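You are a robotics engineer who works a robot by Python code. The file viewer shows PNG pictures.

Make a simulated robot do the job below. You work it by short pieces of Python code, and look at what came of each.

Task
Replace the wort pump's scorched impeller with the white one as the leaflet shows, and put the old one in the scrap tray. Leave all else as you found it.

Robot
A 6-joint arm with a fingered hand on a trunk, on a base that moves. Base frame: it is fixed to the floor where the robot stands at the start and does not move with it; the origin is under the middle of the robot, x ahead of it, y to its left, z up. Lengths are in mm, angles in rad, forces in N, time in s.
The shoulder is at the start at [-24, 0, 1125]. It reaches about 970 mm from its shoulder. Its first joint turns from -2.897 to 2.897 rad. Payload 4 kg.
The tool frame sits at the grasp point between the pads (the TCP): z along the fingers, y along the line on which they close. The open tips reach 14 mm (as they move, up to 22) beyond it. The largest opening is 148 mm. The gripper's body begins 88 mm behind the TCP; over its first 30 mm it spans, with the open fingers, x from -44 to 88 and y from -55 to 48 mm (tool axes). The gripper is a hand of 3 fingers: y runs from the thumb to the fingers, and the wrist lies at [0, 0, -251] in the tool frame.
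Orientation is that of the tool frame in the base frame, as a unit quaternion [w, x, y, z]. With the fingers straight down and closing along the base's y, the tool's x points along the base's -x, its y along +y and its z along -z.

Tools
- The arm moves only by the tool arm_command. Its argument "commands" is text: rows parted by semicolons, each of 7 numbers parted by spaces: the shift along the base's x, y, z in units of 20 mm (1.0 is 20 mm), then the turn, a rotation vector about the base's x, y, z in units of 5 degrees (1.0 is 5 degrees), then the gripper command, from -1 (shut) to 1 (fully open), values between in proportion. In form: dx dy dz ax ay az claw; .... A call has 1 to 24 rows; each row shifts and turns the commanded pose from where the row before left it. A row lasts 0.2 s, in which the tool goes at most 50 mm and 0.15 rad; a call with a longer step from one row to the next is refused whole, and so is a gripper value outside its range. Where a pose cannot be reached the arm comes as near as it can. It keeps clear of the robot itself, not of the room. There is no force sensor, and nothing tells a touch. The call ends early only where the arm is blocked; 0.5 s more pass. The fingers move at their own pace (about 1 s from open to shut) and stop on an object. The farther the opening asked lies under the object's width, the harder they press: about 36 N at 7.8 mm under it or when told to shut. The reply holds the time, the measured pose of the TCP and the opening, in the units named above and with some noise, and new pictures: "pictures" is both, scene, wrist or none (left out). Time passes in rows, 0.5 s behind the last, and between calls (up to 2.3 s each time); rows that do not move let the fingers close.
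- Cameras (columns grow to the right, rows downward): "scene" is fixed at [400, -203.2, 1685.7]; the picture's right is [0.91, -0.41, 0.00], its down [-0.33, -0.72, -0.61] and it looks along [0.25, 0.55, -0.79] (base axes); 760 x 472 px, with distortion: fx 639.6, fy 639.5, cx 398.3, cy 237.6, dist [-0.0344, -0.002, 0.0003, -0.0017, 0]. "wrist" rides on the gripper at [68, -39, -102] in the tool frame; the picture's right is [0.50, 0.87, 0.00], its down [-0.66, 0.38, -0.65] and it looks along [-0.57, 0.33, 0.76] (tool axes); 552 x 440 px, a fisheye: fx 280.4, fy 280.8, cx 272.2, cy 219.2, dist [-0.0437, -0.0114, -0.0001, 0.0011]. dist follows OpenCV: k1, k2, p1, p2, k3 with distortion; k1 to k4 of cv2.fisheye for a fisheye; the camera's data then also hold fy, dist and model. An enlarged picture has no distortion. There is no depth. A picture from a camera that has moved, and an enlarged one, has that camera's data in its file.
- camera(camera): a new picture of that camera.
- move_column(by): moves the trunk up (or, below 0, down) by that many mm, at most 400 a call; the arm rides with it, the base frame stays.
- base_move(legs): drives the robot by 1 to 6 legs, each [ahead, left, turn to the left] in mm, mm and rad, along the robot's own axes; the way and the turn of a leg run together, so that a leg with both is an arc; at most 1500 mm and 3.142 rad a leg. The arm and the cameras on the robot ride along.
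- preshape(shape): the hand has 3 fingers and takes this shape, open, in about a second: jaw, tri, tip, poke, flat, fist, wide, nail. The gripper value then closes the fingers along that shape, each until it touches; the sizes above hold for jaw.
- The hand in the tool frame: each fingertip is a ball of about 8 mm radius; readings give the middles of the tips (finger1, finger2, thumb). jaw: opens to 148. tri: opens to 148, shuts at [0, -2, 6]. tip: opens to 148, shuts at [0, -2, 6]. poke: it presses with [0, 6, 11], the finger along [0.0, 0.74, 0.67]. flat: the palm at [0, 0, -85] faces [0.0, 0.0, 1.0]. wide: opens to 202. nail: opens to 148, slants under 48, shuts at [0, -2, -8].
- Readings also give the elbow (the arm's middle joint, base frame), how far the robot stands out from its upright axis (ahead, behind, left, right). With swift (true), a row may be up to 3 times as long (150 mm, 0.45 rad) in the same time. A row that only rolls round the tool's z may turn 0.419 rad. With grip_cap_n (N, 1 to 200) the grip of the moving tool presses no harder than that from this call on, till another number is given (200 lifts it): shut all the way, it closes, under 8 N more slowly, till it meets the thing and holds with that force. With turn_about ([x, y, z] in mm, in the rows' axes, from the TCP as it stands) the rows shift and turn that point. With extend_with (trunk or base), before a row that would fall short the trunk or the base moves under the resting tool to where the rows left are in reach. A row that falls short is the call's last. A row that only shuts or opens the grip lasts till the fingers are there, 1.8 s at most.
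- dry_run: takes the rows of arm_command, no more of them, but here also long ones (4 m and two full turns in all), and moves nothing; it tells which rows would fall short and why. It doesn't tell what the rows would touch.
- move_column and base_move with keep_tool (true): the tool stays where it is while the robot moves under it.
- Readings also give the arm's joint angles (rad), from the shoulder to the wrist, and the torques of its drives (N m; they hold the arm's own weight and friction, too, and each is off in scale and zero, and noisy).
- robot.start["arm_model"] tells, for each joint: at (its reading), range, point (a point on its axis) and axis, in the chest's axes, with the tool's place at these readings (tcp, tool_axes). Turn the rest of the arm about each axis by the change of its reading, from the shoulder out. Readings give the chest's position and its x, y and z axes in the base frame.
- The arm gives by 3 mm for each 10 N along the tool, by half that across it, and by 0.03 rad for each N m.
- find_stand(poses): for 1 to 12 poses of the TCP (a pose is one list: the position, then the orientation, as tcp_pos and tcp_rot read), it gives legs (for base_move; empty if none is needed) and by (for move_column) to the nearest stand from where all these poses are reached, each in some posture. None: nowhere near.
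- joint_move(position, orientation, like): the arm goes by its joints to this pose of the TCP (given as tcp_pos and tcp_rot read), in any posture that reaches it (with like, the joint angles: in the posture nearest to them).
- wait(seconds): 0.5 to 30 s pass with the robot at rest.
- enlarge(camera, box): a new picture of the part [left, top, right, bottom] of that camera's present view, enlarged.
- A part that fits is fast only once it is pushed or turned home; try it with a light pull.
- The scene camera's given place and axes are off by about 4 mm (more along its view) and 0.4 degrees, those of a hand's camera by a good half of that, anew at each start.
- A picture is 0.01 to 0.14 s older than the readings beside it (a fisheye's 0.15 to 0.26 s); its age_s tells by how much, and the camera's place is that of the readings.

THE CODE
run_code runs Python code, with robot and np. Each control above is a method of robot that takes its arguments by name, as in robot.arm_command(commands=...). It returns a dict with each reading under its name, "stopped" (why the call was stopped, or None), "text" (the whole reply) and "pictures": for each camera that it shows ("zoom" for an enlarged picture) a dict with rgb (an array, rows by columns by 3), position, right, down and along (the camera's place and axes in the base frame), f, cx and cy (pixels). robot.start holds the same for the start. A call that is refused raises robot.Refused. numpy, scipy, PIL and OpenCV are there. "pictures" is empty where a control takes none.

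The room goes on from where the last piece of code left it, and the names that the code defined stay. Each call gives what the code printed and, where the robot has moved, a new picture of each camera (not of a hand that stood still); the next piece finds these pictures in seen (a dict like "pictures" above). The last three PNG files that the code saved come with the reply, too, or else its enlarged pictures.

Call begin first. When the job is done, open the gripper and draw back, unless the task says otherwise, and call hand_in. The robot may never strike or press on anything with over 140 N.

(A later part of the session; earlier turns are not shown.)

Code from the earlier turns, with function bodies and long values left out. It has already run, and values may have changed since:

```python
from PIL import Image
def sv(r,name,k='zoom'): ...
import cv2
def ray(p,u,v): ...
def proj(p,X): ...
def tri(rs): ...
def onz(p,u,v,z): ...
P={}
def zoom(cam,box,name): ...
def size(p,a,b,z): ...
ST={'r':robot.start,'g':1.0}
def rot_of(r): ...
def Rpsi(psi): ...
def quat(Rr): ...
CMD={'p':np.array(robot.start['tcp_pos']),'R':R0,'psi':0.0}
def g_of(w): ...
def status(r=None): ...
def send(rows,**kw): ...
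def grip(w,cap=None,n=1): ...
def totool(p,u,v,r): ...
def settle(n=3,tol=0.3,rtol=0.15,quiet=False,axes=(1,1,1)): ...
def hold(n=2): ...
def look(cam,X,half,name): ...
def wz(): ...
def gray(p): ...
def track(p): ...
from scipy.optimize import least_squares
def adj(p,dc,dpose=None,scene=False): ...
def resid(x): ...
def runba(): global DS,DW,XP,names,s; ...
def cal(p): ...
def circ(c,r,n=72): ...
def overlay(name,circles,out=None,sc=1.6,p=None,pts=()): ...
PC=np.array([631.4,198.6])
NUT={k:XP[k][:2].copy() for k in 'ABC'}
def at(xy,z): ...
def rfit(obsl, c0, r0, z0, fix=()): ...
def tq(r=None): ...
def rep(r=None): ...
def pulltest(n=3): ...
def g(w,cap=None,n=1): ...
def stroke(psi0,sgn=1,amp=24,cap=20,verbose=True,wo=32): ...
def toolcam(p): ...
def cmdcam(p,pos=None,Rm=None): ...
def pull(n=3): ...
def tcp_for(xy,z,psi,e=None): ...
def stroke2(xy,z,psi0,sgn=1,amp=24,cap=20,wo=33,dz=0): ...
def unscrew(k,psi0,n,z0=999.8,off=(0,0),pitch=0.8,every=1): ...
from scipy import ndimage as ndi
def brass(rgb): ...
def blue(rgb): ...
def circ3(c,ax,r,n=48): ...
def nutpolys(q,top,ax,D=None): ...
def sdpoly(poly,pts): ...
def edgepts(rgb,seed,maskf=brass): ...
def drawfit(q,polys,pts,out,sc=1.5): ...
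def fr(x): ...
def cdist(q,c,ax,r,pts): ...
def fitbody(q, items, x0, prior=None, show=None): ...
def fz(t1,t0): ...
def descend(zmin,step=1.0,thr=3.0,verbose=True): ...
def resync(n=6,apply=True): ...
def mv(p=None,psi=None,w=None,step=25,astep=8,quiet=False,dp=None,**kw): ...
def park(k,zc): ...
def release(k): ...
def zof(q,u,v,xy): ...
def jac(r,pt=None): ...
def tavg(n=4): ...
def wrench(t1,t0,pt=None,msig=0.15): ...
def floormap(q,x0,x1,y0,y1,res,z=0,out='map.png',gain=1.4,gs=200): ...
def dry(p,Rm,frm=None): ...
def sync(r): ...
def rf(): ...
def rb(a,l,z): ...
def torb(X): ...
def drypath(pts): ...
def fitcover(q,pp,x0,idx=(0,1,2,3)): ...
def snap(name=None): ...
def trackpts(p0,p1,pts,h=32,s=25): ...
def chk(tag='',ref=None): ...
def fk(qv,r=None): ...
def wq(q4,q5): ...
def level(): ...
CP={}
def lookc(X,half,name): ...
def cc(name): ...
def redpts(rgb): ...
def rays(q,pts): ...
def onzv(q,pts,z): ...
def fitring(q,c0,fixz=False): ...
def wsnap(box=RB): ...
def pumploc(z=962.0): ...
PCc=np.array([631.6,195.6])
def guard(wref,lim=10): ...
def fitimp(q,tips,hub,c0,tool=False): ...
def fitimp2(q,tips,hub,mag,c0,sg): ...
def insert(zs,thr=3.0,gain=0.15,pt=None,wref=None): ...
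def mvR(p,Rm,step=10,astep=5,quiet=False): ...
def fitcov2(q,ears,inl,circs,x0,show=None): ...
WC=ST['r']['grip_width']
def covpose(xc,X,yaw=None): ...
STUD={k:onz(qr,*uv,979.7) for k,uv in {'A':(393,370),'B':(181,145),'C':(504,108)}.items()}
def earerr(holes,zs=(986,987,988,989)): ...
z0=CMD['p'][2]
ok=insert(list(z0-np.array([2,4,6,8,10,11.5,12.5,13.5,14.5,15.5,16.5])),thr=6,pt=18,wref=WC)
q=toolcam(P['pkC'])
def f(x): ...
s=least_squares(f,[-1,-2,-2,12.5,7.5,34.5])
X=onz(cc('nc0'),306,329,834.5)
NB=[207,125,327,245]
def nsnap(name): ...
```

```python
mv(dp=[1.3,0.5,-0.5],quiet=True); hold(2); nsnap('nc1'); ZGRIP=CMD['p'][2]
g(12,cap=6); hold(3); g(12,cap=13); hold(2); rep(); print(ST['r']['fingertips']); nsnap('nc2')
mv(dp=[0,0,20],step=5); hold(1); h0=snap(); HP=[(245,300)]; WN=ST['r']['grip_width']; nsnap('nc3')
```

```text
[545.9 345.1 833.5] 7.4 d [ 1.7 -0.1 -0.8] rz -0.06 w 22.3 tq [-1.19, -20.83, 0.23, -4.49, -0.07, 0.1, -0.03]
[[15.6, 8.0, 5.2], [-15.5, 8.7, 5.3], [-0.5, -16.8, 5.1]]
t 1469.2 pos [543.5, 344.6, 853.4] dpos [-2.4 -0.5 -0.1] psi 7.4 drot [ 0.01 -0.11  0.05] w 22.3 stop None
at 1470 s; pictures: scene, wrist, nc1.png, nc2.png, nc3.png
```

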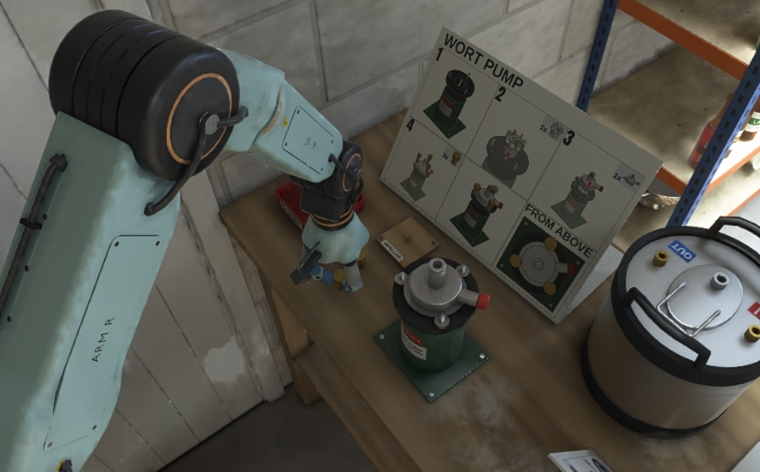

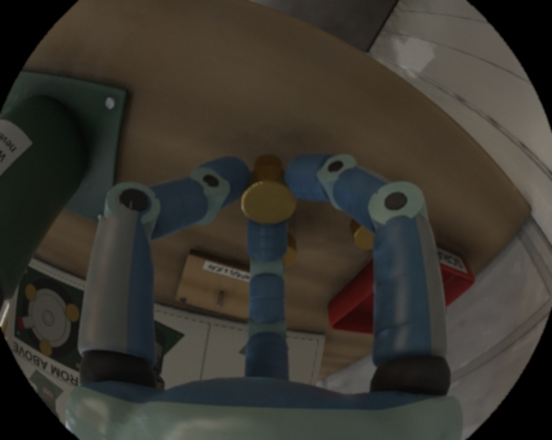

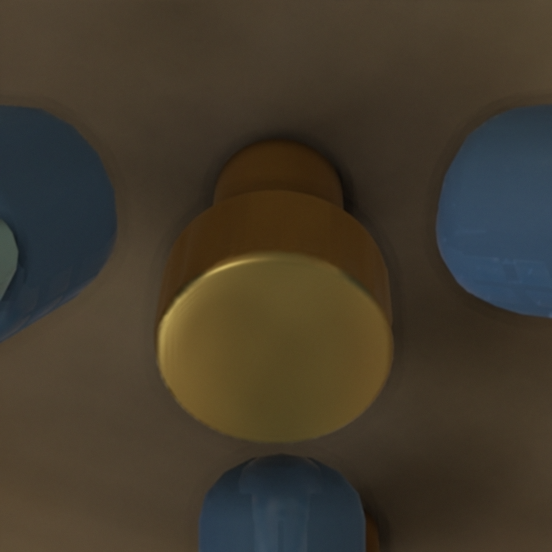

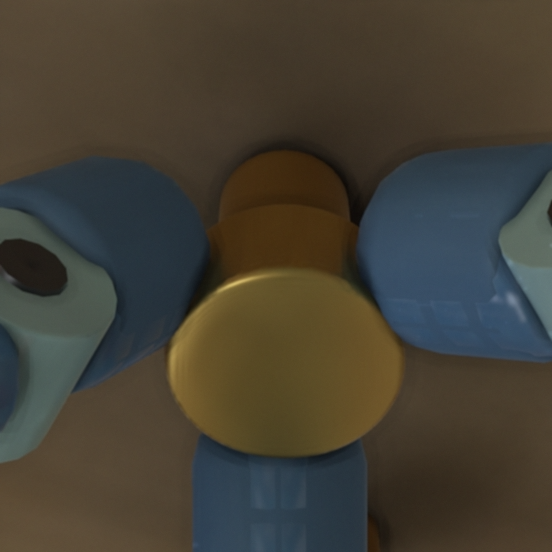

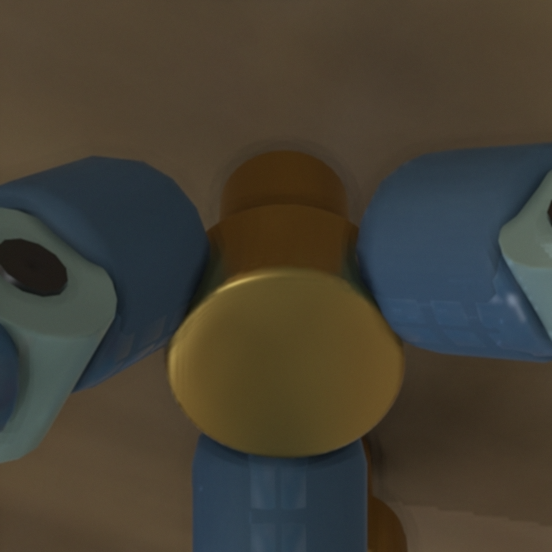

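```python
def fitnut(name,top,hb,sb,ztop=None,tilt0=None,show=None):
    pr=lambda x,ax: np.r_[[(x[2]-ztop)/0.3] if ztop is not None else [],(x[3:5]-tilt0)/0.002 if tilt0 is not None else []]
    return fitbody(toolcam(P[name]),[(0.5,12.5,top),(13,12.5,hb),(33,8,sb)],[0,0,-1,0,0],prior=pr,show=show)
t1_,a1_=fitnut('nc1',[(158,346),(393,348),(276,442),(276,251)],[(277,190)],[(279,140),(217,185),(341,187)],tilt0=np.zeros(2))
t1b,a1b=fitnut('nc1',[(158,346),(393,348),(276,442),(276,251)],[(277,190)],[(279,140),(217,185),(341,187)],ztop=t1_[2])
t3_,a3_=fitnut('nc3',[(168,364),(404,365),(286,457),(285,267)],[(285,205)],[(284,152),(222,197),(346,198)],ztop=t1_[2])
NBOT=t3_+a3_*33; print(NBOT)
SC={k:NUT[k]+(PCc-PC) for k in 'ABC'}
mv(dp=[0,0,230],step=20,quiet=True); guard(WN)
mv(at(SC['C'],1083),psi=-112.6,step=15,astep=6); guard(WN)
def nutpos(k,zb): return at(SC[k],zb)-CMD['R'].apply(NBOT)
mv(nutpos('C',1000),step=10); mv(nutpos('C',985),step=4); hold(2); guard(WN)
nsnap('nc4'); zoom('wrist',[222,105,312,195],'nc5'); look('scene',at(NUT['C'],985),40,'nc5s')
```

```text
top [-0.49 -0.02  0.56] tilt deg [-0.03  0.02] sd [0.27 0.16 0.47] [0.13 0.12] res [-0.3 -0.4  0.7  1.2 -0.7  0.1 -0.2 -0.1 -0.3  0.2]
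top [-0.45 -0.05  0.53] tilt deg [-0.19  0.14] sd [0.19 0.13 0.29] [0.31 0.28] res [-0.4 -0.4  0.6  0.7 -0.8  0.6 -0.1 -0.1 -0.1]
top [-1.22  1.7  -0.04] tilt deg [-0.38 -0.76] sd [0.19 0.13 0.29] [0.31 0.28] res [ 0.7  0.8  2.5  1.3 -0.7  1.3  0.3  0.2 -2. ]
[-1.44140176  1.26056142 32.9562826 ]
   hold [(0, -1, 0.85)] 22.4 
t 1476.8 pos [677.6, 205.7, 1083.0] dpos [-0.9 -1.1  0. ] psi -112.6 drot [ 0.1  -0.35 -0.08] w 22.4 stop None
   hold [(1, 4, 0.7)] 22.4 
t 1478.4 pos [678.0, 208.1, 1032.6] dpos [ 0.1 -0.5 -0.4] psi -112.6 drot [-0.06 -0.32  0.01] w 22.5 stop None
t 1479.6 pos [677.2, 209.0, 1017.1] dpos [-0.7  0.4 -0.9] psi -112.6 drot [-0.06 -0.32  0.01] w 22.5 stop None
   hold [(1, 4, 0.69)] 22.5
at 1480 s; pictures: scene, wrist, nc4.png, nc5.png, nc5s.png
```

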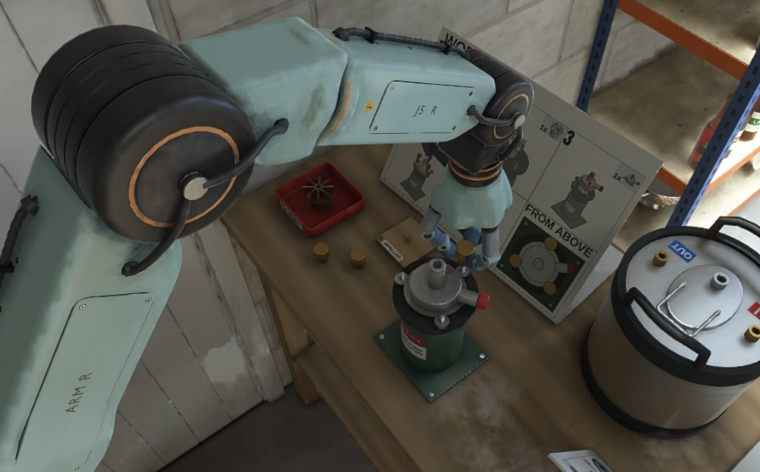

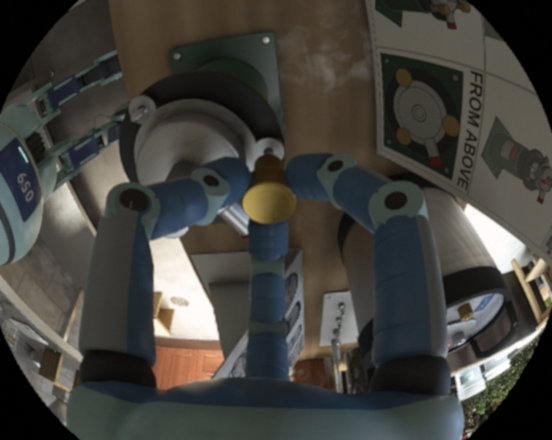

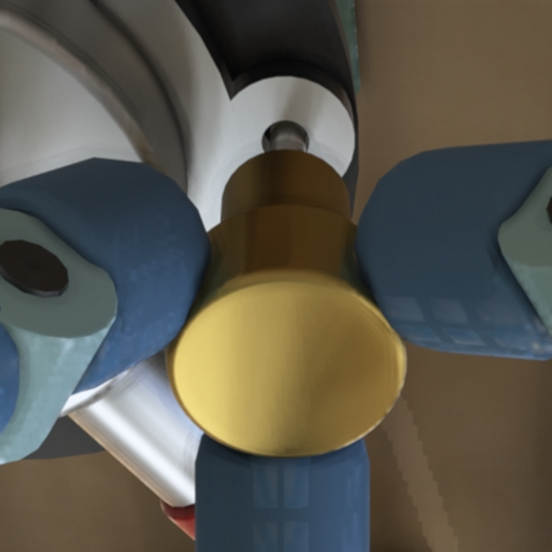

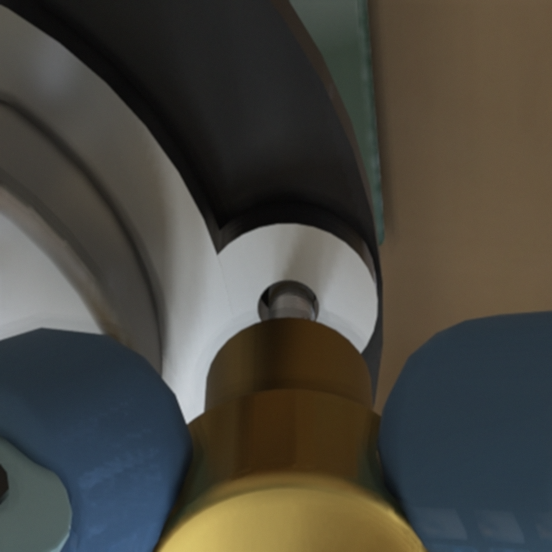

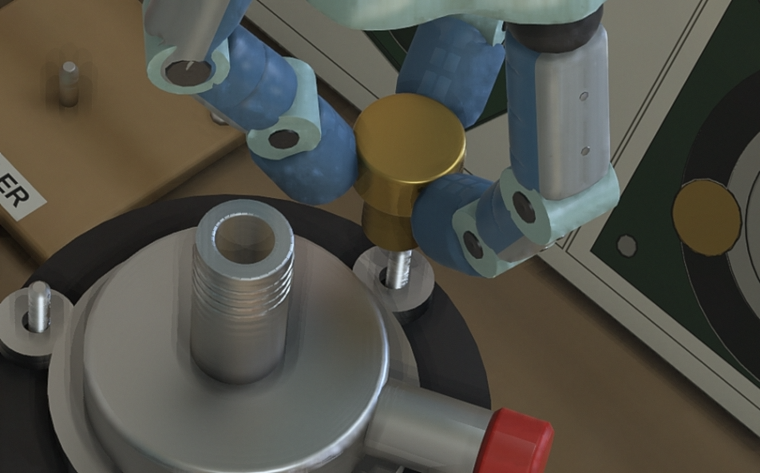

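```python
def circ_xy(q,pts,z,r,c0):
    s=least_squares(lambda x:cdist(q,[x[0],x[1],z],[0,0,1],r,pts),c0); return s.x
def wristoff(name,shank,studuv,holeuv=None,ze=967.2):
    q=cmdcam(P[name],*CP.get(name,(None,None))); pz=CP.get(name,(CMD['p'],))[0][2]
    zb=pz-NBOT[2]; b=circ_xy(q,shank,zb,8,CMD['p'][:2]); st=onz(q,*studuv,ze)[:2]
    lw=CMD['R'].apply([0.5,0.866,0])[:2]; aw=CMD['R'].apply([-0.866,0.5,0])[:2]
    print('wrist: nut bottom',b.round(2),'stud',st.round(2),'off',(b-st).round(2),'lat %.2f along %.2f'%((b-st)@lw,(b-st)@aw)); return b-st,lw,aw
def sceneoff(name,k,top,bot):
    q=cal(P[name]); zb=CMD['p'][2]-NBOT[2]-1.5
    vs=(NUT[k]-q['position'][:2]); vs/=np.linalg.norm(vs); ls=np.array([vs[1],-vs[0]])
    t=circ_xy(q,top,zb+32.5,12.5,NUT[k])-STUD[k][:2]; b=circ_xy(q,bot,zb,8,NUT[k])-STUD[k][:2]
    print('scene: top',t.round(2),'lat %.2f along %.2f'%(t@ls,t@vs),'bottom',b.round(2),'lat %.2f along %.2f'%(b@ls,b@vs)); return b,ls
o,lw,aw=wristoff('nc5',[(207,378),(371,380),(289,318),(235,337),(343,337)],(293,305))
b,ls=sceneoff('nc5s','C',[(355,137),(465,140),(410,93),(408,185)],[(361,218),(397,250),(375,243)])
print(np.linalg.solve(np.array([lw,ls]),[o@lw,b@ls]))
```

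```text
wrist: nut bottom [678.76 207.22] stud [679.04 207.47] off [-0.29 -0.25] lat -0.32 along 0.21
scene: top [0.79 3.38] lat -1.24 along 3.25 bottom [0.54 4.28] lat -1.95 along 3.85
[-0.64558006  2.52069379]
at 1480 s; pictures: none, as the robot has not moved
```

```python
mv(dp=[0.6,-1.2,-2],quiet=True); hold(2); rep()
zoom('wrist',[222,105,312,195],'nc5'); CP['nc5']=(CMD['p'].copy(),CMD['R']); look('scene',at(NUT['C'],990),28,'nc5s')
im=Image.fromarray(P['nc5s']['rgb']).crop((280,40,520,400)).resize((720,1080),Image.LANCZOS); im=Image.fromarray(np.clip(np.array(im)*1.6,0,255).astype(np.uint8)); im.save('cmp.png')
```

```text
[ 678.5  207.4 1016. ] -112.6 d [-0.   1.8 -0.2] rz 0.01 w 21.6 tq [0.23, -20.56, 0.06, -6.9, -0.04, 0.08, 0.04]
at 1481 s; pictures: scene, wrist, nc5.png, nc5s.png, cmp.png
```

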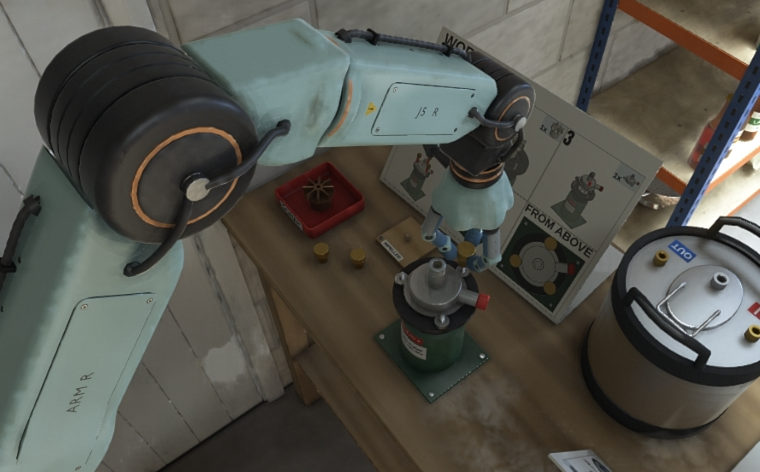

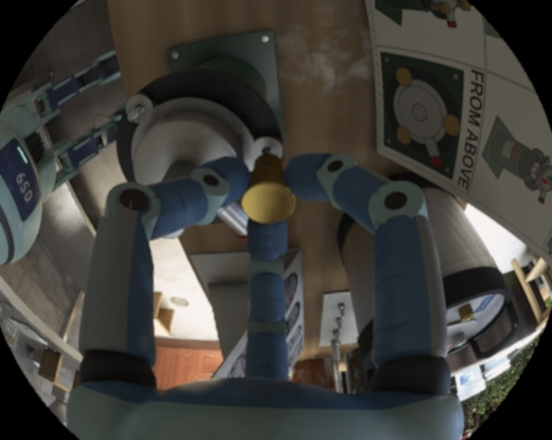

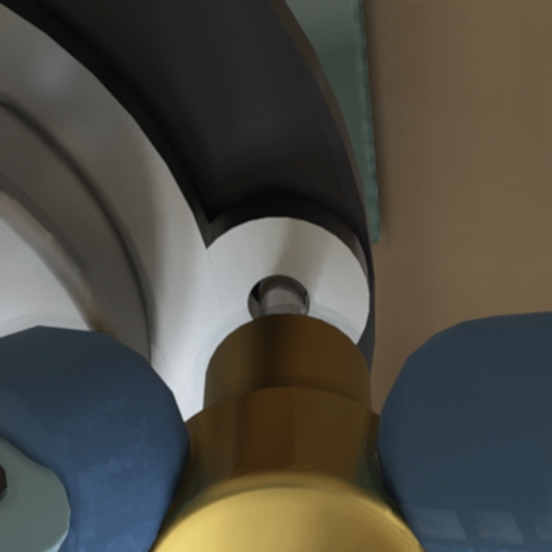

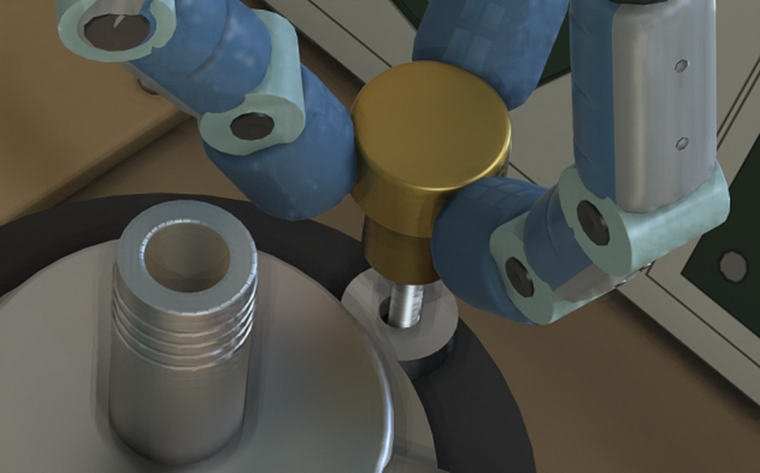

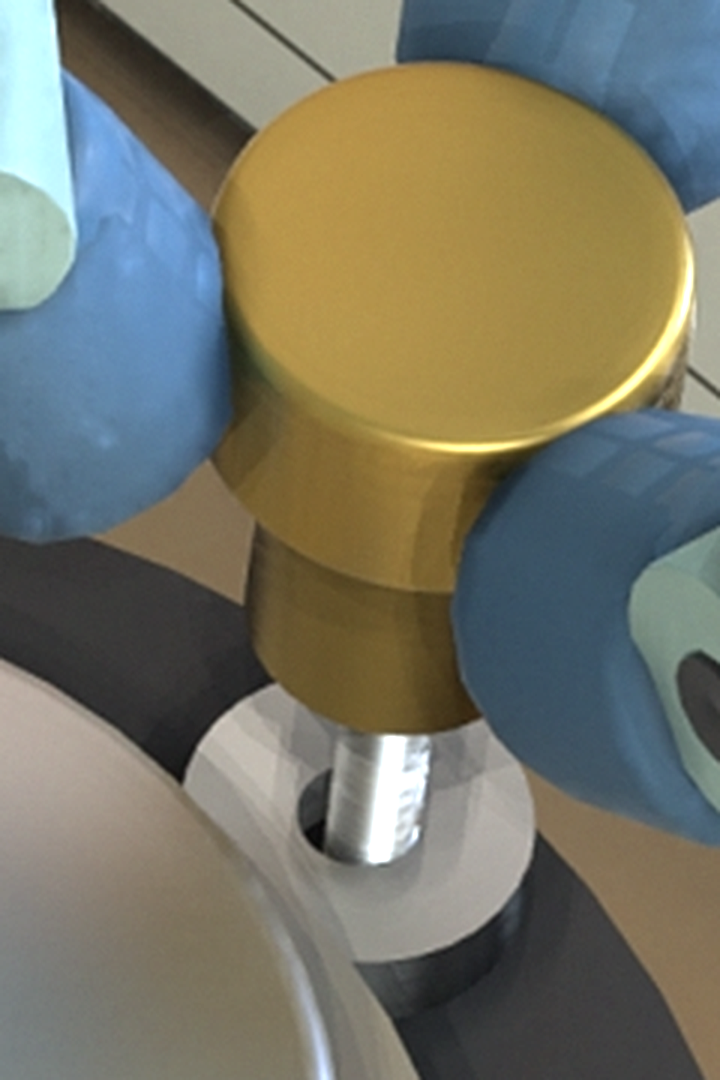

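```python
cv=lambda pts:[(280+(x+.5)/3-.5,40+(y+.5)/3-.5) for x,y in pts]
o,lw,aw=wristoff('nc5',[(204,378),(370,380),(287,315)],(284,299))
b,ls=sceneoff('nc5s','C',cv([(212,245),(696,275),(445,63),(460,455)]),cv([(247,610),(275,680),(320,715),(395,735),(470,723)]))
print(np.linalg.solve(np.array([lw,ls]),[o@lw,b@ls]))
T0=tavg(3); z0=CMD['p'][2]
ok=insert(z0-np.arange(1,18,1.0),thr=2.5,pt=33,wref=WN); print(ok); chk()
zoom('wrist',[222,105,312,195],'nc5'); look('scene',at(NUT['C'],990),28,'nc5s')
```

```text
wrist: nut bottom [679.1  206.39] stud [678.5  207.85] off [ 0.6  -1.47] lat 0.41 along 1.53
scene: top [1.65 2.14] lat 0.16 along 2.69 bottom [1.45 2.82] lat -0.38 along 3.14
[0.27306432 1.08508124]
[ 678.5  207.4 1015. ] [-0.01 -0.27 -0.18  0.03 -0.03 -0.03] 1014.4 21.6
[ 678.5  207.4 1014. ] [ 0.12 -0.21 -0.01  0.05 -0.01  0.04] 1014.2 22.2
[ 678.5  207.4 1013. ] [ 0.   -0.25 -0.42  0.1   0.01  0.03] 1013.9 22.2
[ 678.5  207.4 1012. ] [ 0.13 -0.27 -0.49  0.07  0.03 -0.02] 1012.5 22.2
[ 678.5  207.4 1011. ] [-0.03 -0.18 -0.73  0.08 -0.01  0.04] 1010.3 22.6
[ 678.5  207.4 1010. ] [ 0.1  -0.12 -0.57  0.06  0.02  0.02] 1010.1 22.6
[ 678.5  207.4 1009. ] [-0.05 -0.15 -0.36  0.03 -0.01 -0.01] 1010.3 22.6
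[ 678.5  207.4 1008. ] [ 0.05 -0.45 -0.45  0.06  0.02 -0.03] 1007.6 22.2
[ 678.5  207.4 1007. ] [ 0.02 -0.33 -0.49  0.08  0.02  0.03] 1007.1 22.2
[ 678.5  207.4 1006. ] [-0.16 -0.52 -0.08  0.08 -0.02  0.01] 1007.1 22.2
[ 678.5  207.4 1005. ] [ 0.03 -0.26 -0.36  0.05  0.   -0.01] 1005.2 22.2
[ 678.5  207.4 1004. ] [-0.1   0.   -0.47  0.02 -0.03  0.02] 1004.3 22.5
[ 678.5  207.4 1003. ] [ 0.18 -0.2  -0.37  0.11  0.02  0.02] 1003.7 22.4
[ 678.5  207.4 1002. ] [ 0.1  -0.47  0.12  0.01  0.   -0.02] 1001.7 22.4
[ 678.5  207.4 1001. ] [-0.48 -1.13 -0.78  0.11  0.02  0.02] 1001.3 22.3
[ 678.5  207.4 1000. ] [-0.29 -0.32  0.71 -0.01  0.    0.04] 1001.3 22.2
[678.5 207.4 999. ] [ 0.34 -0.18  3.21 -0.05  0.01 -0.03] 1000.8 22.8
False
 [(0, 3, 0.67)] w 22.8 t 1514.0
at 1514 s; pictures: scene, wrist, nc5.png, nc5s.png
```

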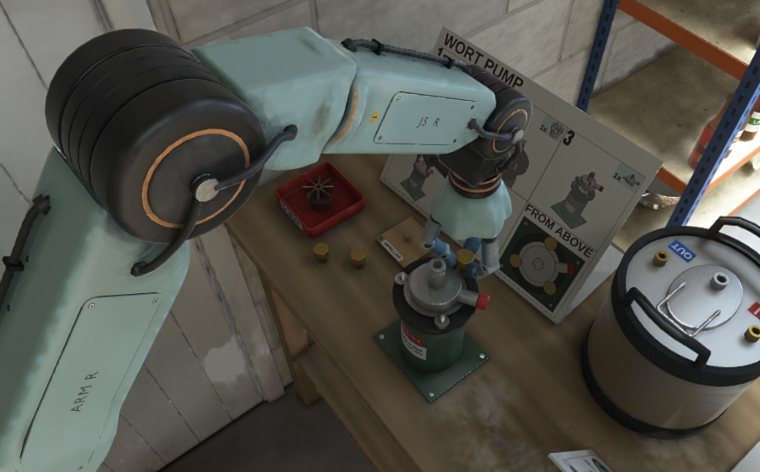

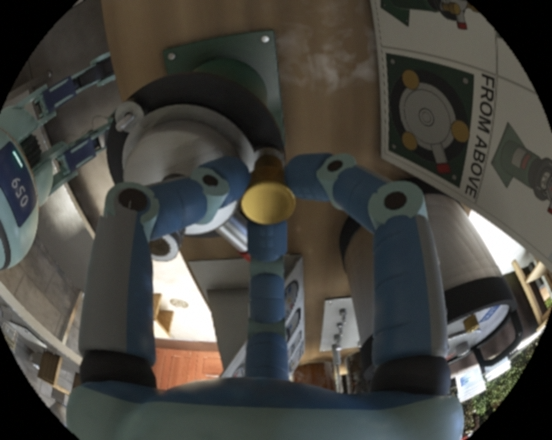

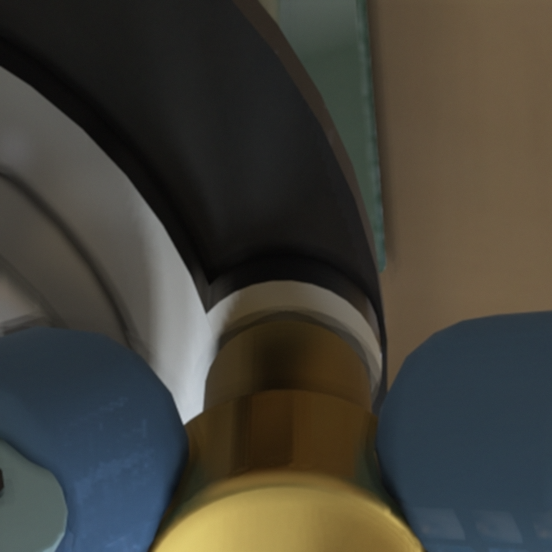

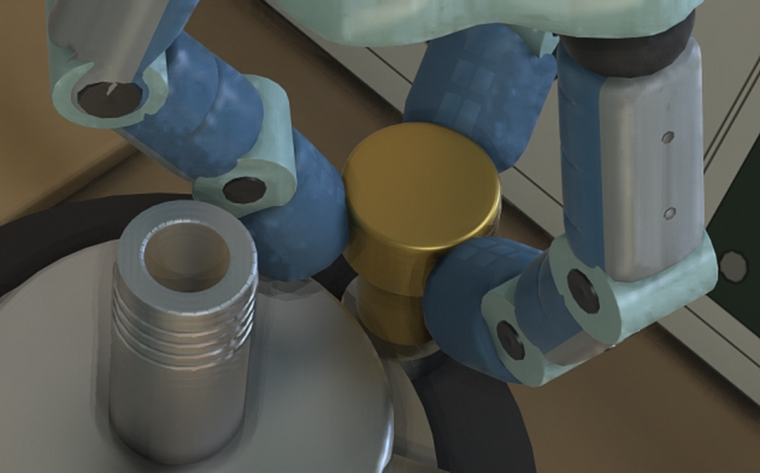

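```python
def nutz(name,k,top):
    q=cal(P[name]); s=least_squares(lambda x:cdist(q,at(NUT[k]+x[1]*LS[k],x[0]),[0,0,1],12.4,top),[1000,0]); return s.x.round(2),s.fun.round(1)
LS={}
for k in 'ABC':
    vs=NUT[k]-np.array([400,-203.2]); vs/=np.linalg.norm(vs); LS[k]=np.array([vs[1],-vs[0]])
print('now',nutz('nc5s','C',[(343,185),(501,190),(422,122),(422,251)]),'orig',nutz('s2','C',[(458,62),(559,66),(508,25),(508,105)]))
TT={'A':0,'B':0,'C':0}
def tstroke(k,xy,z,psi0,first=False,cap=15,press=0.8,amp=24,wo=33):
    if not first:
        g(wo); mv(at(xy,z),psi=psi0+amp,astep=12,quiet=True); hold(1)
        g(10,cap=cap); hold(1)
        mv(at(xy,z-press),quiet=True)
    ta=tq(); w0=ST['r']['grip_width']
    mv(at(xy,z-press-0.1),psi=psi0-amp,astep=8,quiet=True); TT[k]+=2*amp
    t=(tq()+tq(hold(1)))/2; r=ST['r']
    print(k,TT[k],'z',round(CMD['p'][2],1),'d',(np.array(r['tcp_pos'])-CMD['p']).round(1),'rz',round((rot_of(r)*CMD['R'].inv()).as_rotvec(degrees=True)[2],2),'w',w0,r['grip_width'],'F',wrench(t,T0)[:3].round(1),'t6 %.2f'%t[6])
    return t[6]
XYC=CMD['p'][:2]+CMD['R'].apply(NBOT)[:2]*0.5; print(XYC)
tstroke('C',CMD['p'][:2].copy(),999.8,-136.6,first=True)
for i in range(3): tstroke('C',XYC,1000,-136.6)
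p0=CMD['p'].copy(); mv(dp=[0,0,0.9],quiet=True); print(pull(3)); mv(p0+[0,0,0.9],quiet=True)
g(33); mv(at(XYC,1000),psi=-112.6,astep=12,quiet=True); hold(2); look('scene',at(NUT['C'],990),28,'nc6s'); zoom('wrist',[222,105,312,195],'nc6')
```

```text
now (array([1001.38,    0.21]), array([-0.6, -0.6,  0. ,  0.1])) orig (array([998.46,  -0.08]), array([ 1.2,  1.2, -0.1,  0.1]))
[678.83825295 206.45909432]
C 48 z 998.9 d [-0.7  0.2  2.1] rz -0.17 w 22.8 22.8 F [0.4 0.3 3.3] t6 0.04
C 96 z 999.1 d [-0.3 -0.2  0.9] rz -0.4 w 21.0 20.7 F [-0.4  3.5 -2.9] t6 0.06
C 144 z 999.1 d [-2.4  0.1  1.9] rz -0.29 w 22.6 22.3 F [-3.3  1.1  3.4] t6 0.07
C 192 z 999.1 d [-1.5 -1.5  1.1] rz -0.4 w 25.8 25.8 F [-2.6  1.   0.5] t6 0.07
(np.float64(6.906723484848484), 1.6999999999999318, array([  0.995, -24.25 ,   0.25 ,  -9.335,  -0.4  ,  -0.525,   0.09 ]))
at 1543 s; pictures: scene, wrist, nc6s.png, nc6.png
```

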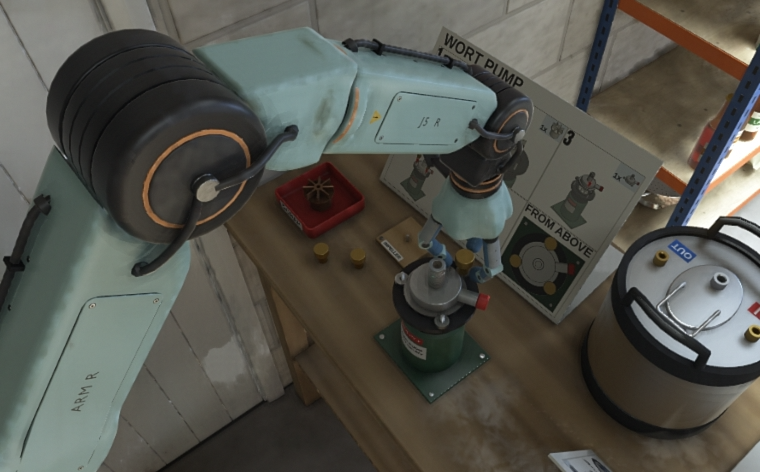

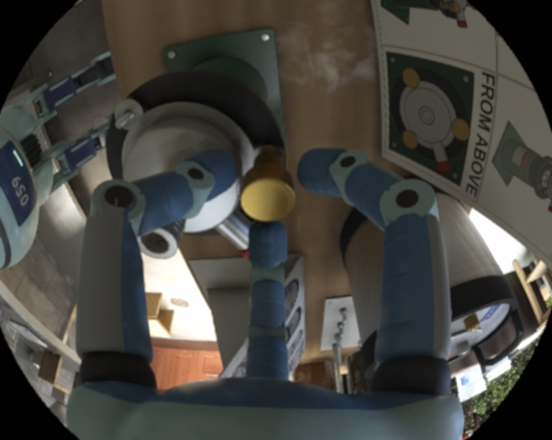

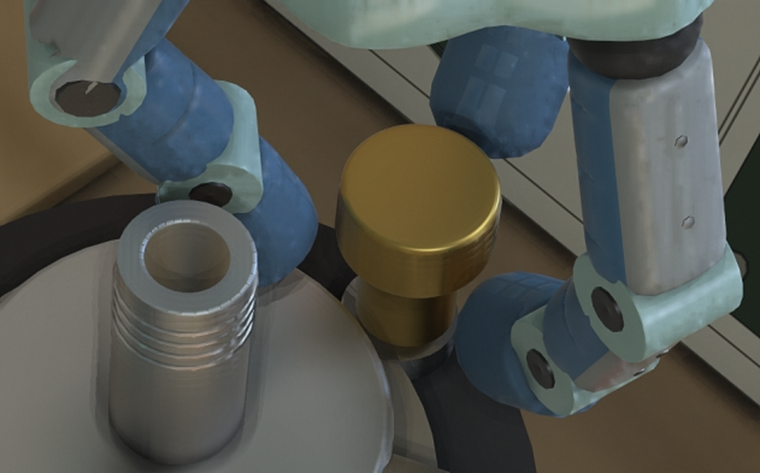

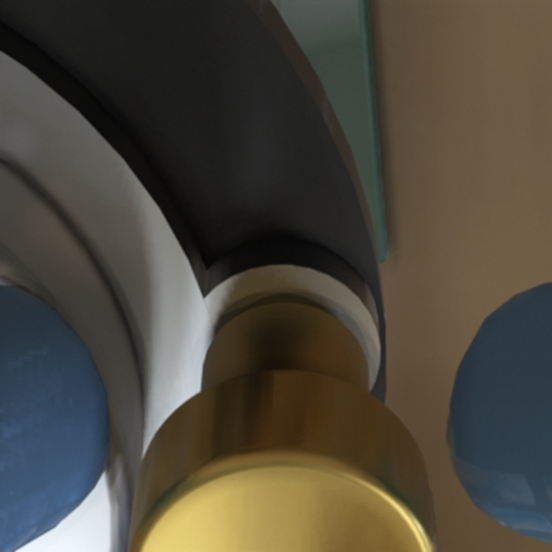

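```python
def sbox(k):
    u,v=proj(robot.start['pictures']['scene'],at(NUT[k],990))[0]; return [int(u-44.8),int(v-28),int(u+44.8),int(v+28)]
def nutheight(k,name=None):
    p=robot.enlarge(camera='scene',box=sbox(k))['pictures']['zoom']; q=cal(p)
    if name: P[name]=p; Image.fromarray(p['rgb']).save(name+'.png')
    a=cv2.GaussianBlur(p['rgb'].astype(np.float32),(0,0),0.8); yel=a[...,0]-a[...,2]
    # far edge of the top face, scanned along the vertical's image
    zs=np.arange(995,1008,0.05); out=[]
    vs=np.array([-LS[k][1],LS[k][0]])
    for ang in np.radians(np.arange(-40,41,8)):
        xy=NUT[k]+12.4*(vs*np.cos(ang)+LS[k]*np.sin(ang))
        uv=proj(q,np.c_[np.tile(xy,(len(zs),1)),zs-0.5]); pr=ndi.map_coordinates(yel,[uv[:,1],uv[:,0]],order=1)
        gr=-ndi.gaussian_filter1d(pr,4,order=1); out.append(zs[np.argmax(gr)])
    return float(np.median(out))
def tighten(k,xy,psi0,n,z=1001.0,every=4,cap=15,tstop=0.17):
    for i in range(n):
        t6=tstroke(k,xy,z,psi0,press=0.4,cap=cap)
        if t6>tstop or (i+1)%every==0 or i==n-1:
            g(33); mv(at(xy,z),psi=psi0+24,astep=12,quiet=True); hold(1); print('    top z %.2f'%nutheight(k,'nh'))
        if t6>tstop: return True
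    return False
print(nutheight('C'))
XYC=XYC+[-0.6,0]
print(tighten('C',XYC,-136.6,20))
```

```text
1001.3499999999942
C 240 z 1000.5 d [-0.7 -0.5  2.3] rz -0.06 w 22.1 22.2 F [-2.9  1.5  0.7] t6 0.07
C 288 z 1000.5 d [-0.8 -1.2  0.1] rz -0.17 w 25.6 26.0 F [-3.   1.3 -2.7] t6 0.05
C 336 z 1000.5 d [ 0.2 -0.1  0.8] rz -0.06 w 23.3 22.4 F [-2.7  1.6  1.1] t6 0.01
C 384 z 1000.5 d [-1.9 -0.7  2.1] rz -0.17 w 21.6 21.6 F [-0.3  0.6  3. ] t6 0.03
    top z 1000.90
C 432 z 1000.5 d [-1.9  0.3  0.3] rz -0.17 w 21.4 21.4 F [-2.8  1.2 -0.2] t6 0.04
C 480 z 1000.5 d [-1.   0.4 -0.1] rz -0.17 w 20.4 20.5 F [-3.1  1.2  0.3] t6 0.07
C 528 z 1000.5 d [-0.7 -0.1  0.1] rz 0.18 w 25.1 24.7 F [-1.2 -0.1 -3. ] t6 0.03
C 576 z 1000.5 d [-0.2 -0.2  0.4] rz -0.4 w 24.3 24.7 F [-3.2  0.9 -0.7] t6 0.07
    top z 1000.45
C 624 z 1000.5 d [-0.3  0.   1.7] rz -0.06 w 19.7 19.8 F [-1.5  2.5 -0.1] t6 0.06
C 672 z 1000.5 d [-1.1  0.9  0.4] rz -0.4 w 21.0 21.2 F [-3.2  1.7 -1.6] t6 0.05
C 720 z 1000.5 d [-1.3  0.6  2.9] rz -0.17 w 19.9 20.8 F [-2.8  2.  -0.2] t6 0.07
C 768 z 1000.5 d [ 0.1 -0.3 -0.5] rz 0.18 w 24.1 24.2 F [-1.8  0.3 -2.8] t6 0.05
    top z 1000.00
C 816 z 1000.5 d [0.1 0.1 0.7] rz -0.06 w 22.1 22.1 F [-0.8  2.   0.4] t6 0.02
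C 864 z 1000.5 d [-1.8  0.9  1.8] rz -0.29 w 21.1 21.1 F [-1.4  2.7 -0.2] t6 0.01
C 912 z 1000.5 d [ 0.2 -0.2  0.4] rz 0.05 w 20.6 20.8 F [-2.6  1.6 -1.6] t6 0.03
C 960 z 1000.5 d [-1.8 -0.2  0.1] rz -0.06 w 21.8 23.9 F [-1.8  1.4 -1.2] t6 0.05
    top z 999.60
C 1008 z 1000.5 d [-1.3 -0.8  2. ] rz -0.06 w 18.7 19.0 F [-3.2  0.6 -1.6] t6 0.07
C 1056 z 1000.5 d [-0.4 -1.   1.3] rz -0.4 w 22.9 22.9 F [-3.1  0.5 -2.2] t6 0.07
C 1104 z 1000.5 d [-0.2 -0.7  1.3] rz -0.4 w 24.5 23.7 F [-2.4  1.  -2.1] t6 0.03
C 1152 z 1000.5 d [-0.9 -1.3  0.4] rz 0.05 w 23.0 23.2 F [-2.   0.9 -0.2] t6 0.10
    top z 999.20
False
at 1676 s; pictures: scene, wrist, nh.png
```

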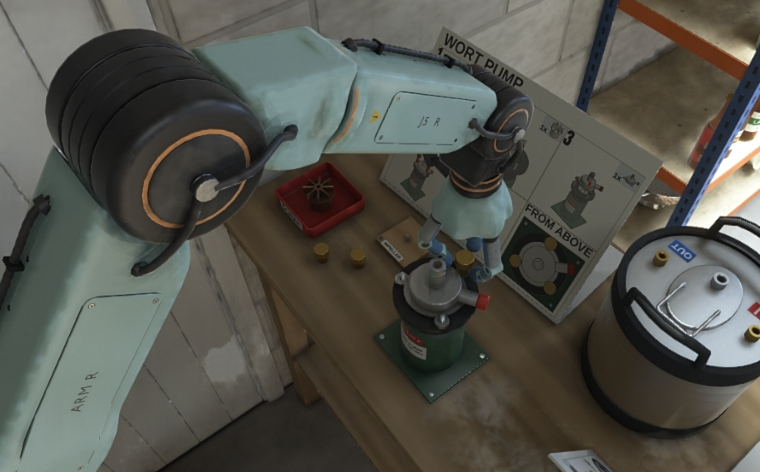

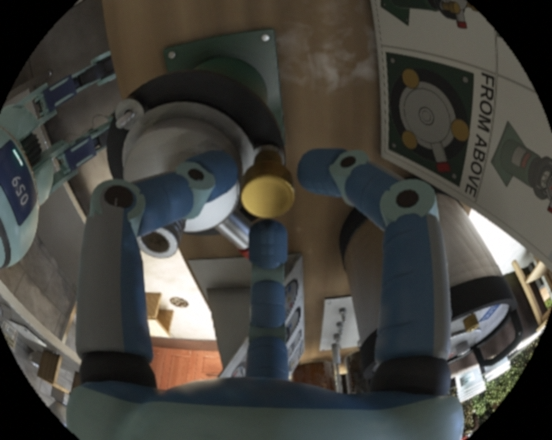

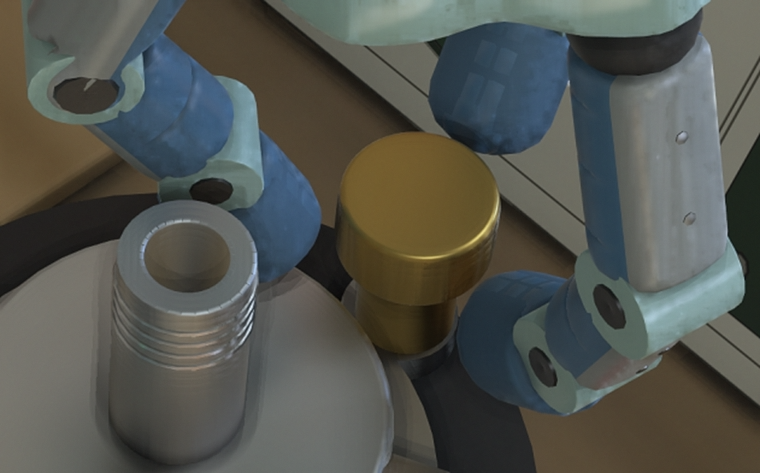

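```python
XYC=XYC+[-0.4,0.2]
print(tighten('C',XYC,-136.6,10,z=1000.4,every=2))
```

```text
C 1200 z 999.9 d [-1.2  0.1  1.2] rz 0.18 w 23.0 23.0 F [-0.3 -0.4  0.4] t6 -0.01
C 1248 z 999.9 d [-1.4 -0.2  1.2] rz -0.17 w 21.2 22.0 F [0.8 2.8 0.7] t6 0.04
    top z 999.00
C 1296 z 999.9 d [-2.   0.   0.9] rz -0.06 w 23.9 24.4 F [-0.7 -0.2 -2.8] t6 0.05
C 1344 z 999.9 d [-0.6 -1.1  0.4] rz -0.29 w 24.3 24.5 F [-2.5  2.6 -3.3] t6 0.07
    top z 998.80
C 1392 z 999.9 d [-1.4 -1.   1.3] rz -0.17 w 20.0 20.1 F [-2.1  1.1  0.4] t6 0.05
C 1440 z 999.9 d [-1.6  0.2  0.3] rz -0.17 w 20.2 20.1 F [-2.5  1.5  0.8] t6 0.04
    top z 998.60
C 1488 z 999.9 d [-0.4  1.1  0.7] rz -0.4 w 19.5 20.2 F [-2.   1.9  1. ] t6 0.06
C 1536 z 999.9 d [-1.7 -0.7  1. ] rz -0.17 w 19.6 19.1 F [-3.   1.4 -0.5] t6 0.07
    top z 998.45
C 1584 z 999.9 d [-0.2 -0.1  0.4] rz -0.17 w 20.8 20.5 F [-2.6  1.3  0.9] t6 0.21
    top z 998.50
True
at 1737 s; pictures: scene, wrist, nh.png
```

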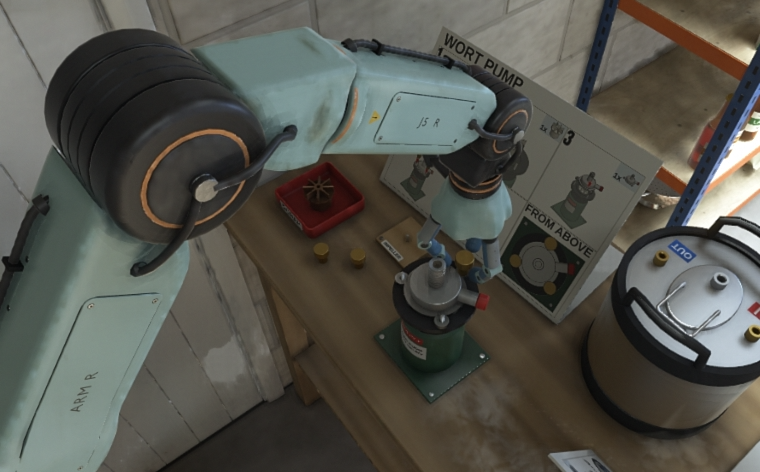

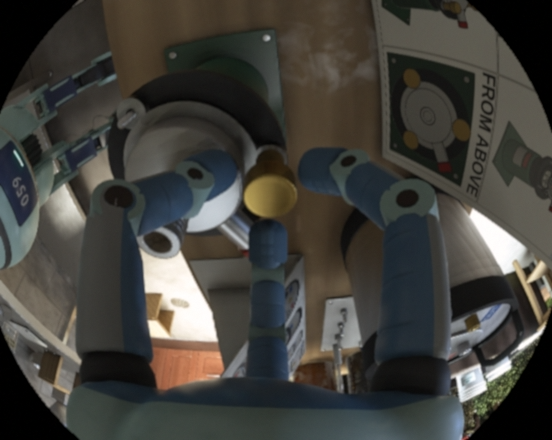

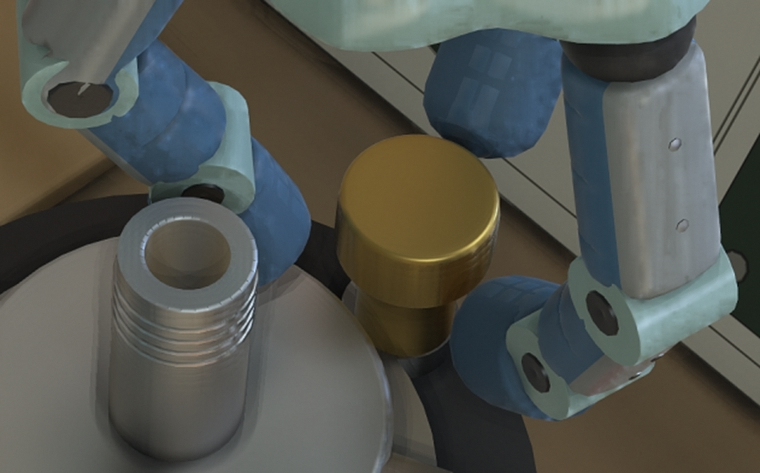

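```python
mv(dp=[0,0,30],step=8); mv(dp=[0,0,45],step=15); g(40)
mv([590,330,1075],psi=7.4,step=20,astep=8); hold(1)
zoom('scene',[385,245,495,335],'cov3')
Image.fromarray(np.dstack([gray(P['cov2']),gray(P['cov3']),gray(P['cov3'])]).astype(np.uint8)).save('cmp.png')
mv([590,383,1000],step=20); mv([590,383,865],step=15); hold(2); nsnap('nb0')
```

```text
t 1738.4 pos [677.5, 206.7, 1030.3] dpos [-0.3  0.  -0.1] psi -112.6 drot [-0.03 -0.16 -0.24] w 33.2 stop None
t 1739.4 pos [677.3, 205.9, 1075.3] dpos [-0.5 -0.8 -0.1] psi -112.6 drot [-0.03 -0.16 -0.24] w 33.2 stop None
t 1743.4 pos [591.2, 328.0, 1076.3] dpos [ 1.2 -2.   1.3] psi 7.4 drot [-0.01  0.11  0.05] w 40.0 stop None
t 1745.2 pos [590.2, 383.2, 1001.5] dpos [0.2 0.2 1.5] psi 7.4 drot [-0.13  0.22 -0.18] w 40.2 stop None
t 1747.4 pos [588.1, 382.2, 866.3] dpos [-1.9 -0.8  1.3] psi 7.4 drot [-0.12  0.11 -0.06] w 40.2 stop None
at 1748 s; pictures: scene, wrist, cov3.png, cmp.png, nb0.png
```

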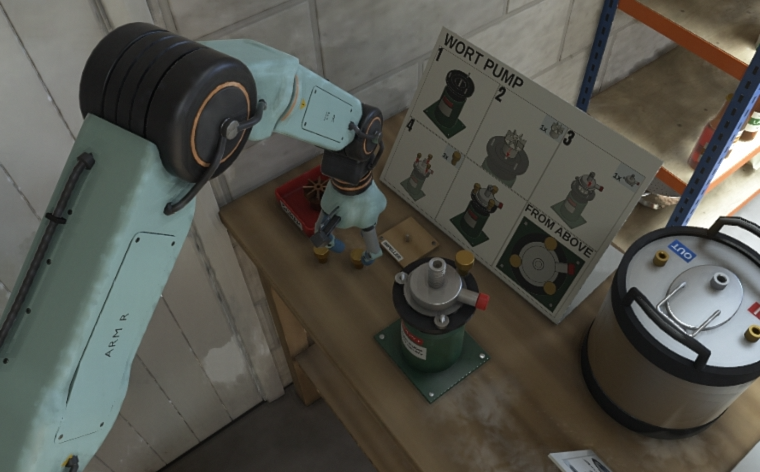

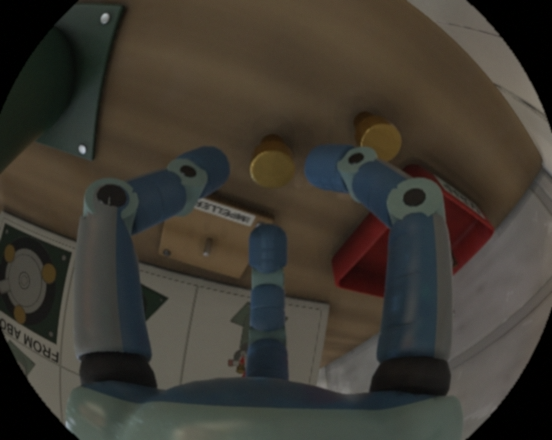

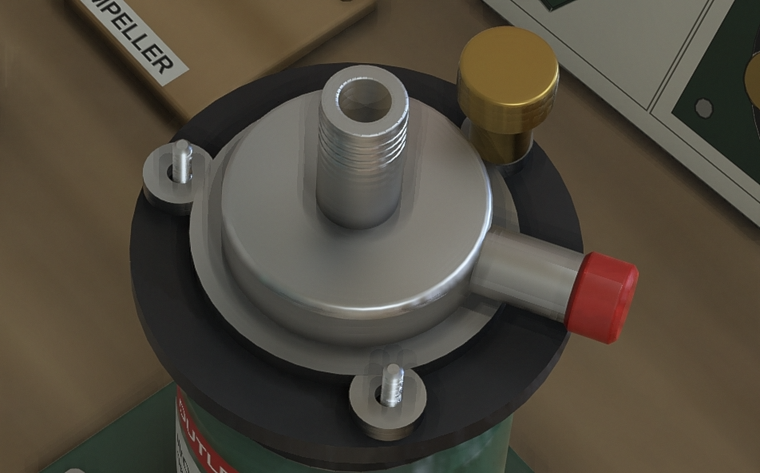

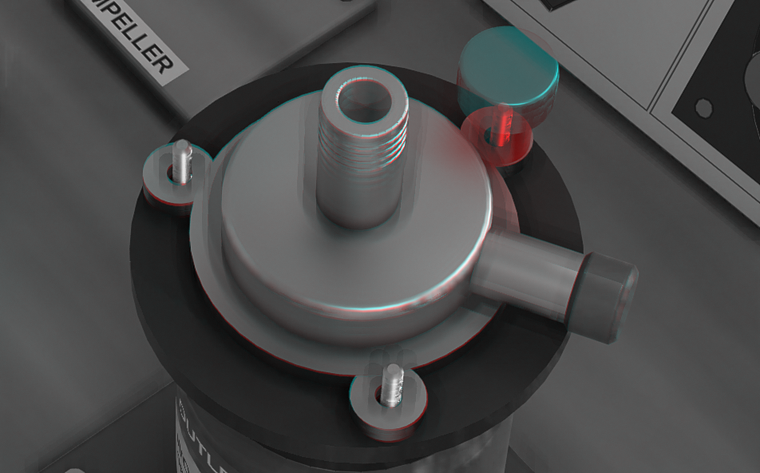

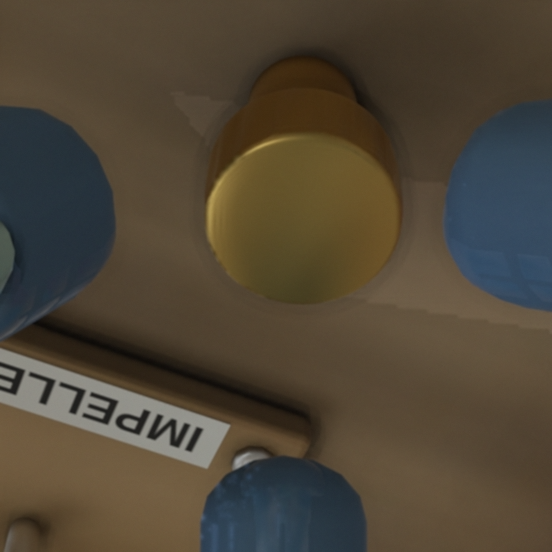

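```python
X=onz(cc('nb0'),303,216,833.2); print(X)
mv(at(X,850),step=8); mv(at(X,833.5),step=4); hold(2); nsnap('nb1')
g(12,cap=6); hold(3); g(12,cap=13); hold(2); rep(); print(ST['r']['fingertips'])
mv(dp=[0,0,20],step=5); hold(1); h0=snap(); WN=ST['r']['grip_width']; nsnap('nb3')
```

```text
[589.93114578 386.39621406 833.2       ]
t 1748.7 pos [588.0, 385.5, 849.6] dpos [-1.9 -0.9 -0.4] psi 7.4 drot [-0.01  0.11 -0.06] w 40.2 stop None
t 1749.9 pos [589.0, 386.2, 833.7] dpos [-0.9 -0.2  0.2] psi 7.4 drot [-0.01  0.11 -0.18] w 40.2 stop None
[589.9 386.4 833.5] 7.4 d [-1.  -0.3  0.4] rz -0.18 w 21.2 tq [-1.32, -22.85, 0.26, -5.3, -0.07, 0.11, 0.0]
[[14.9, 9.0, 6.2], [-15.9, 8.8, 5.2], [0.3, -17.0, 5.4]]
t 1754.5 pos [589.7, 386.0, 854.1] dpos [-0.2 -0.4  0.6] psi 7.4 drot [-0.01  0.11 -0.18] w 21.2 stop None
at 1755 s; pictures: scene, wrist, nb1.png, nb3.png
```

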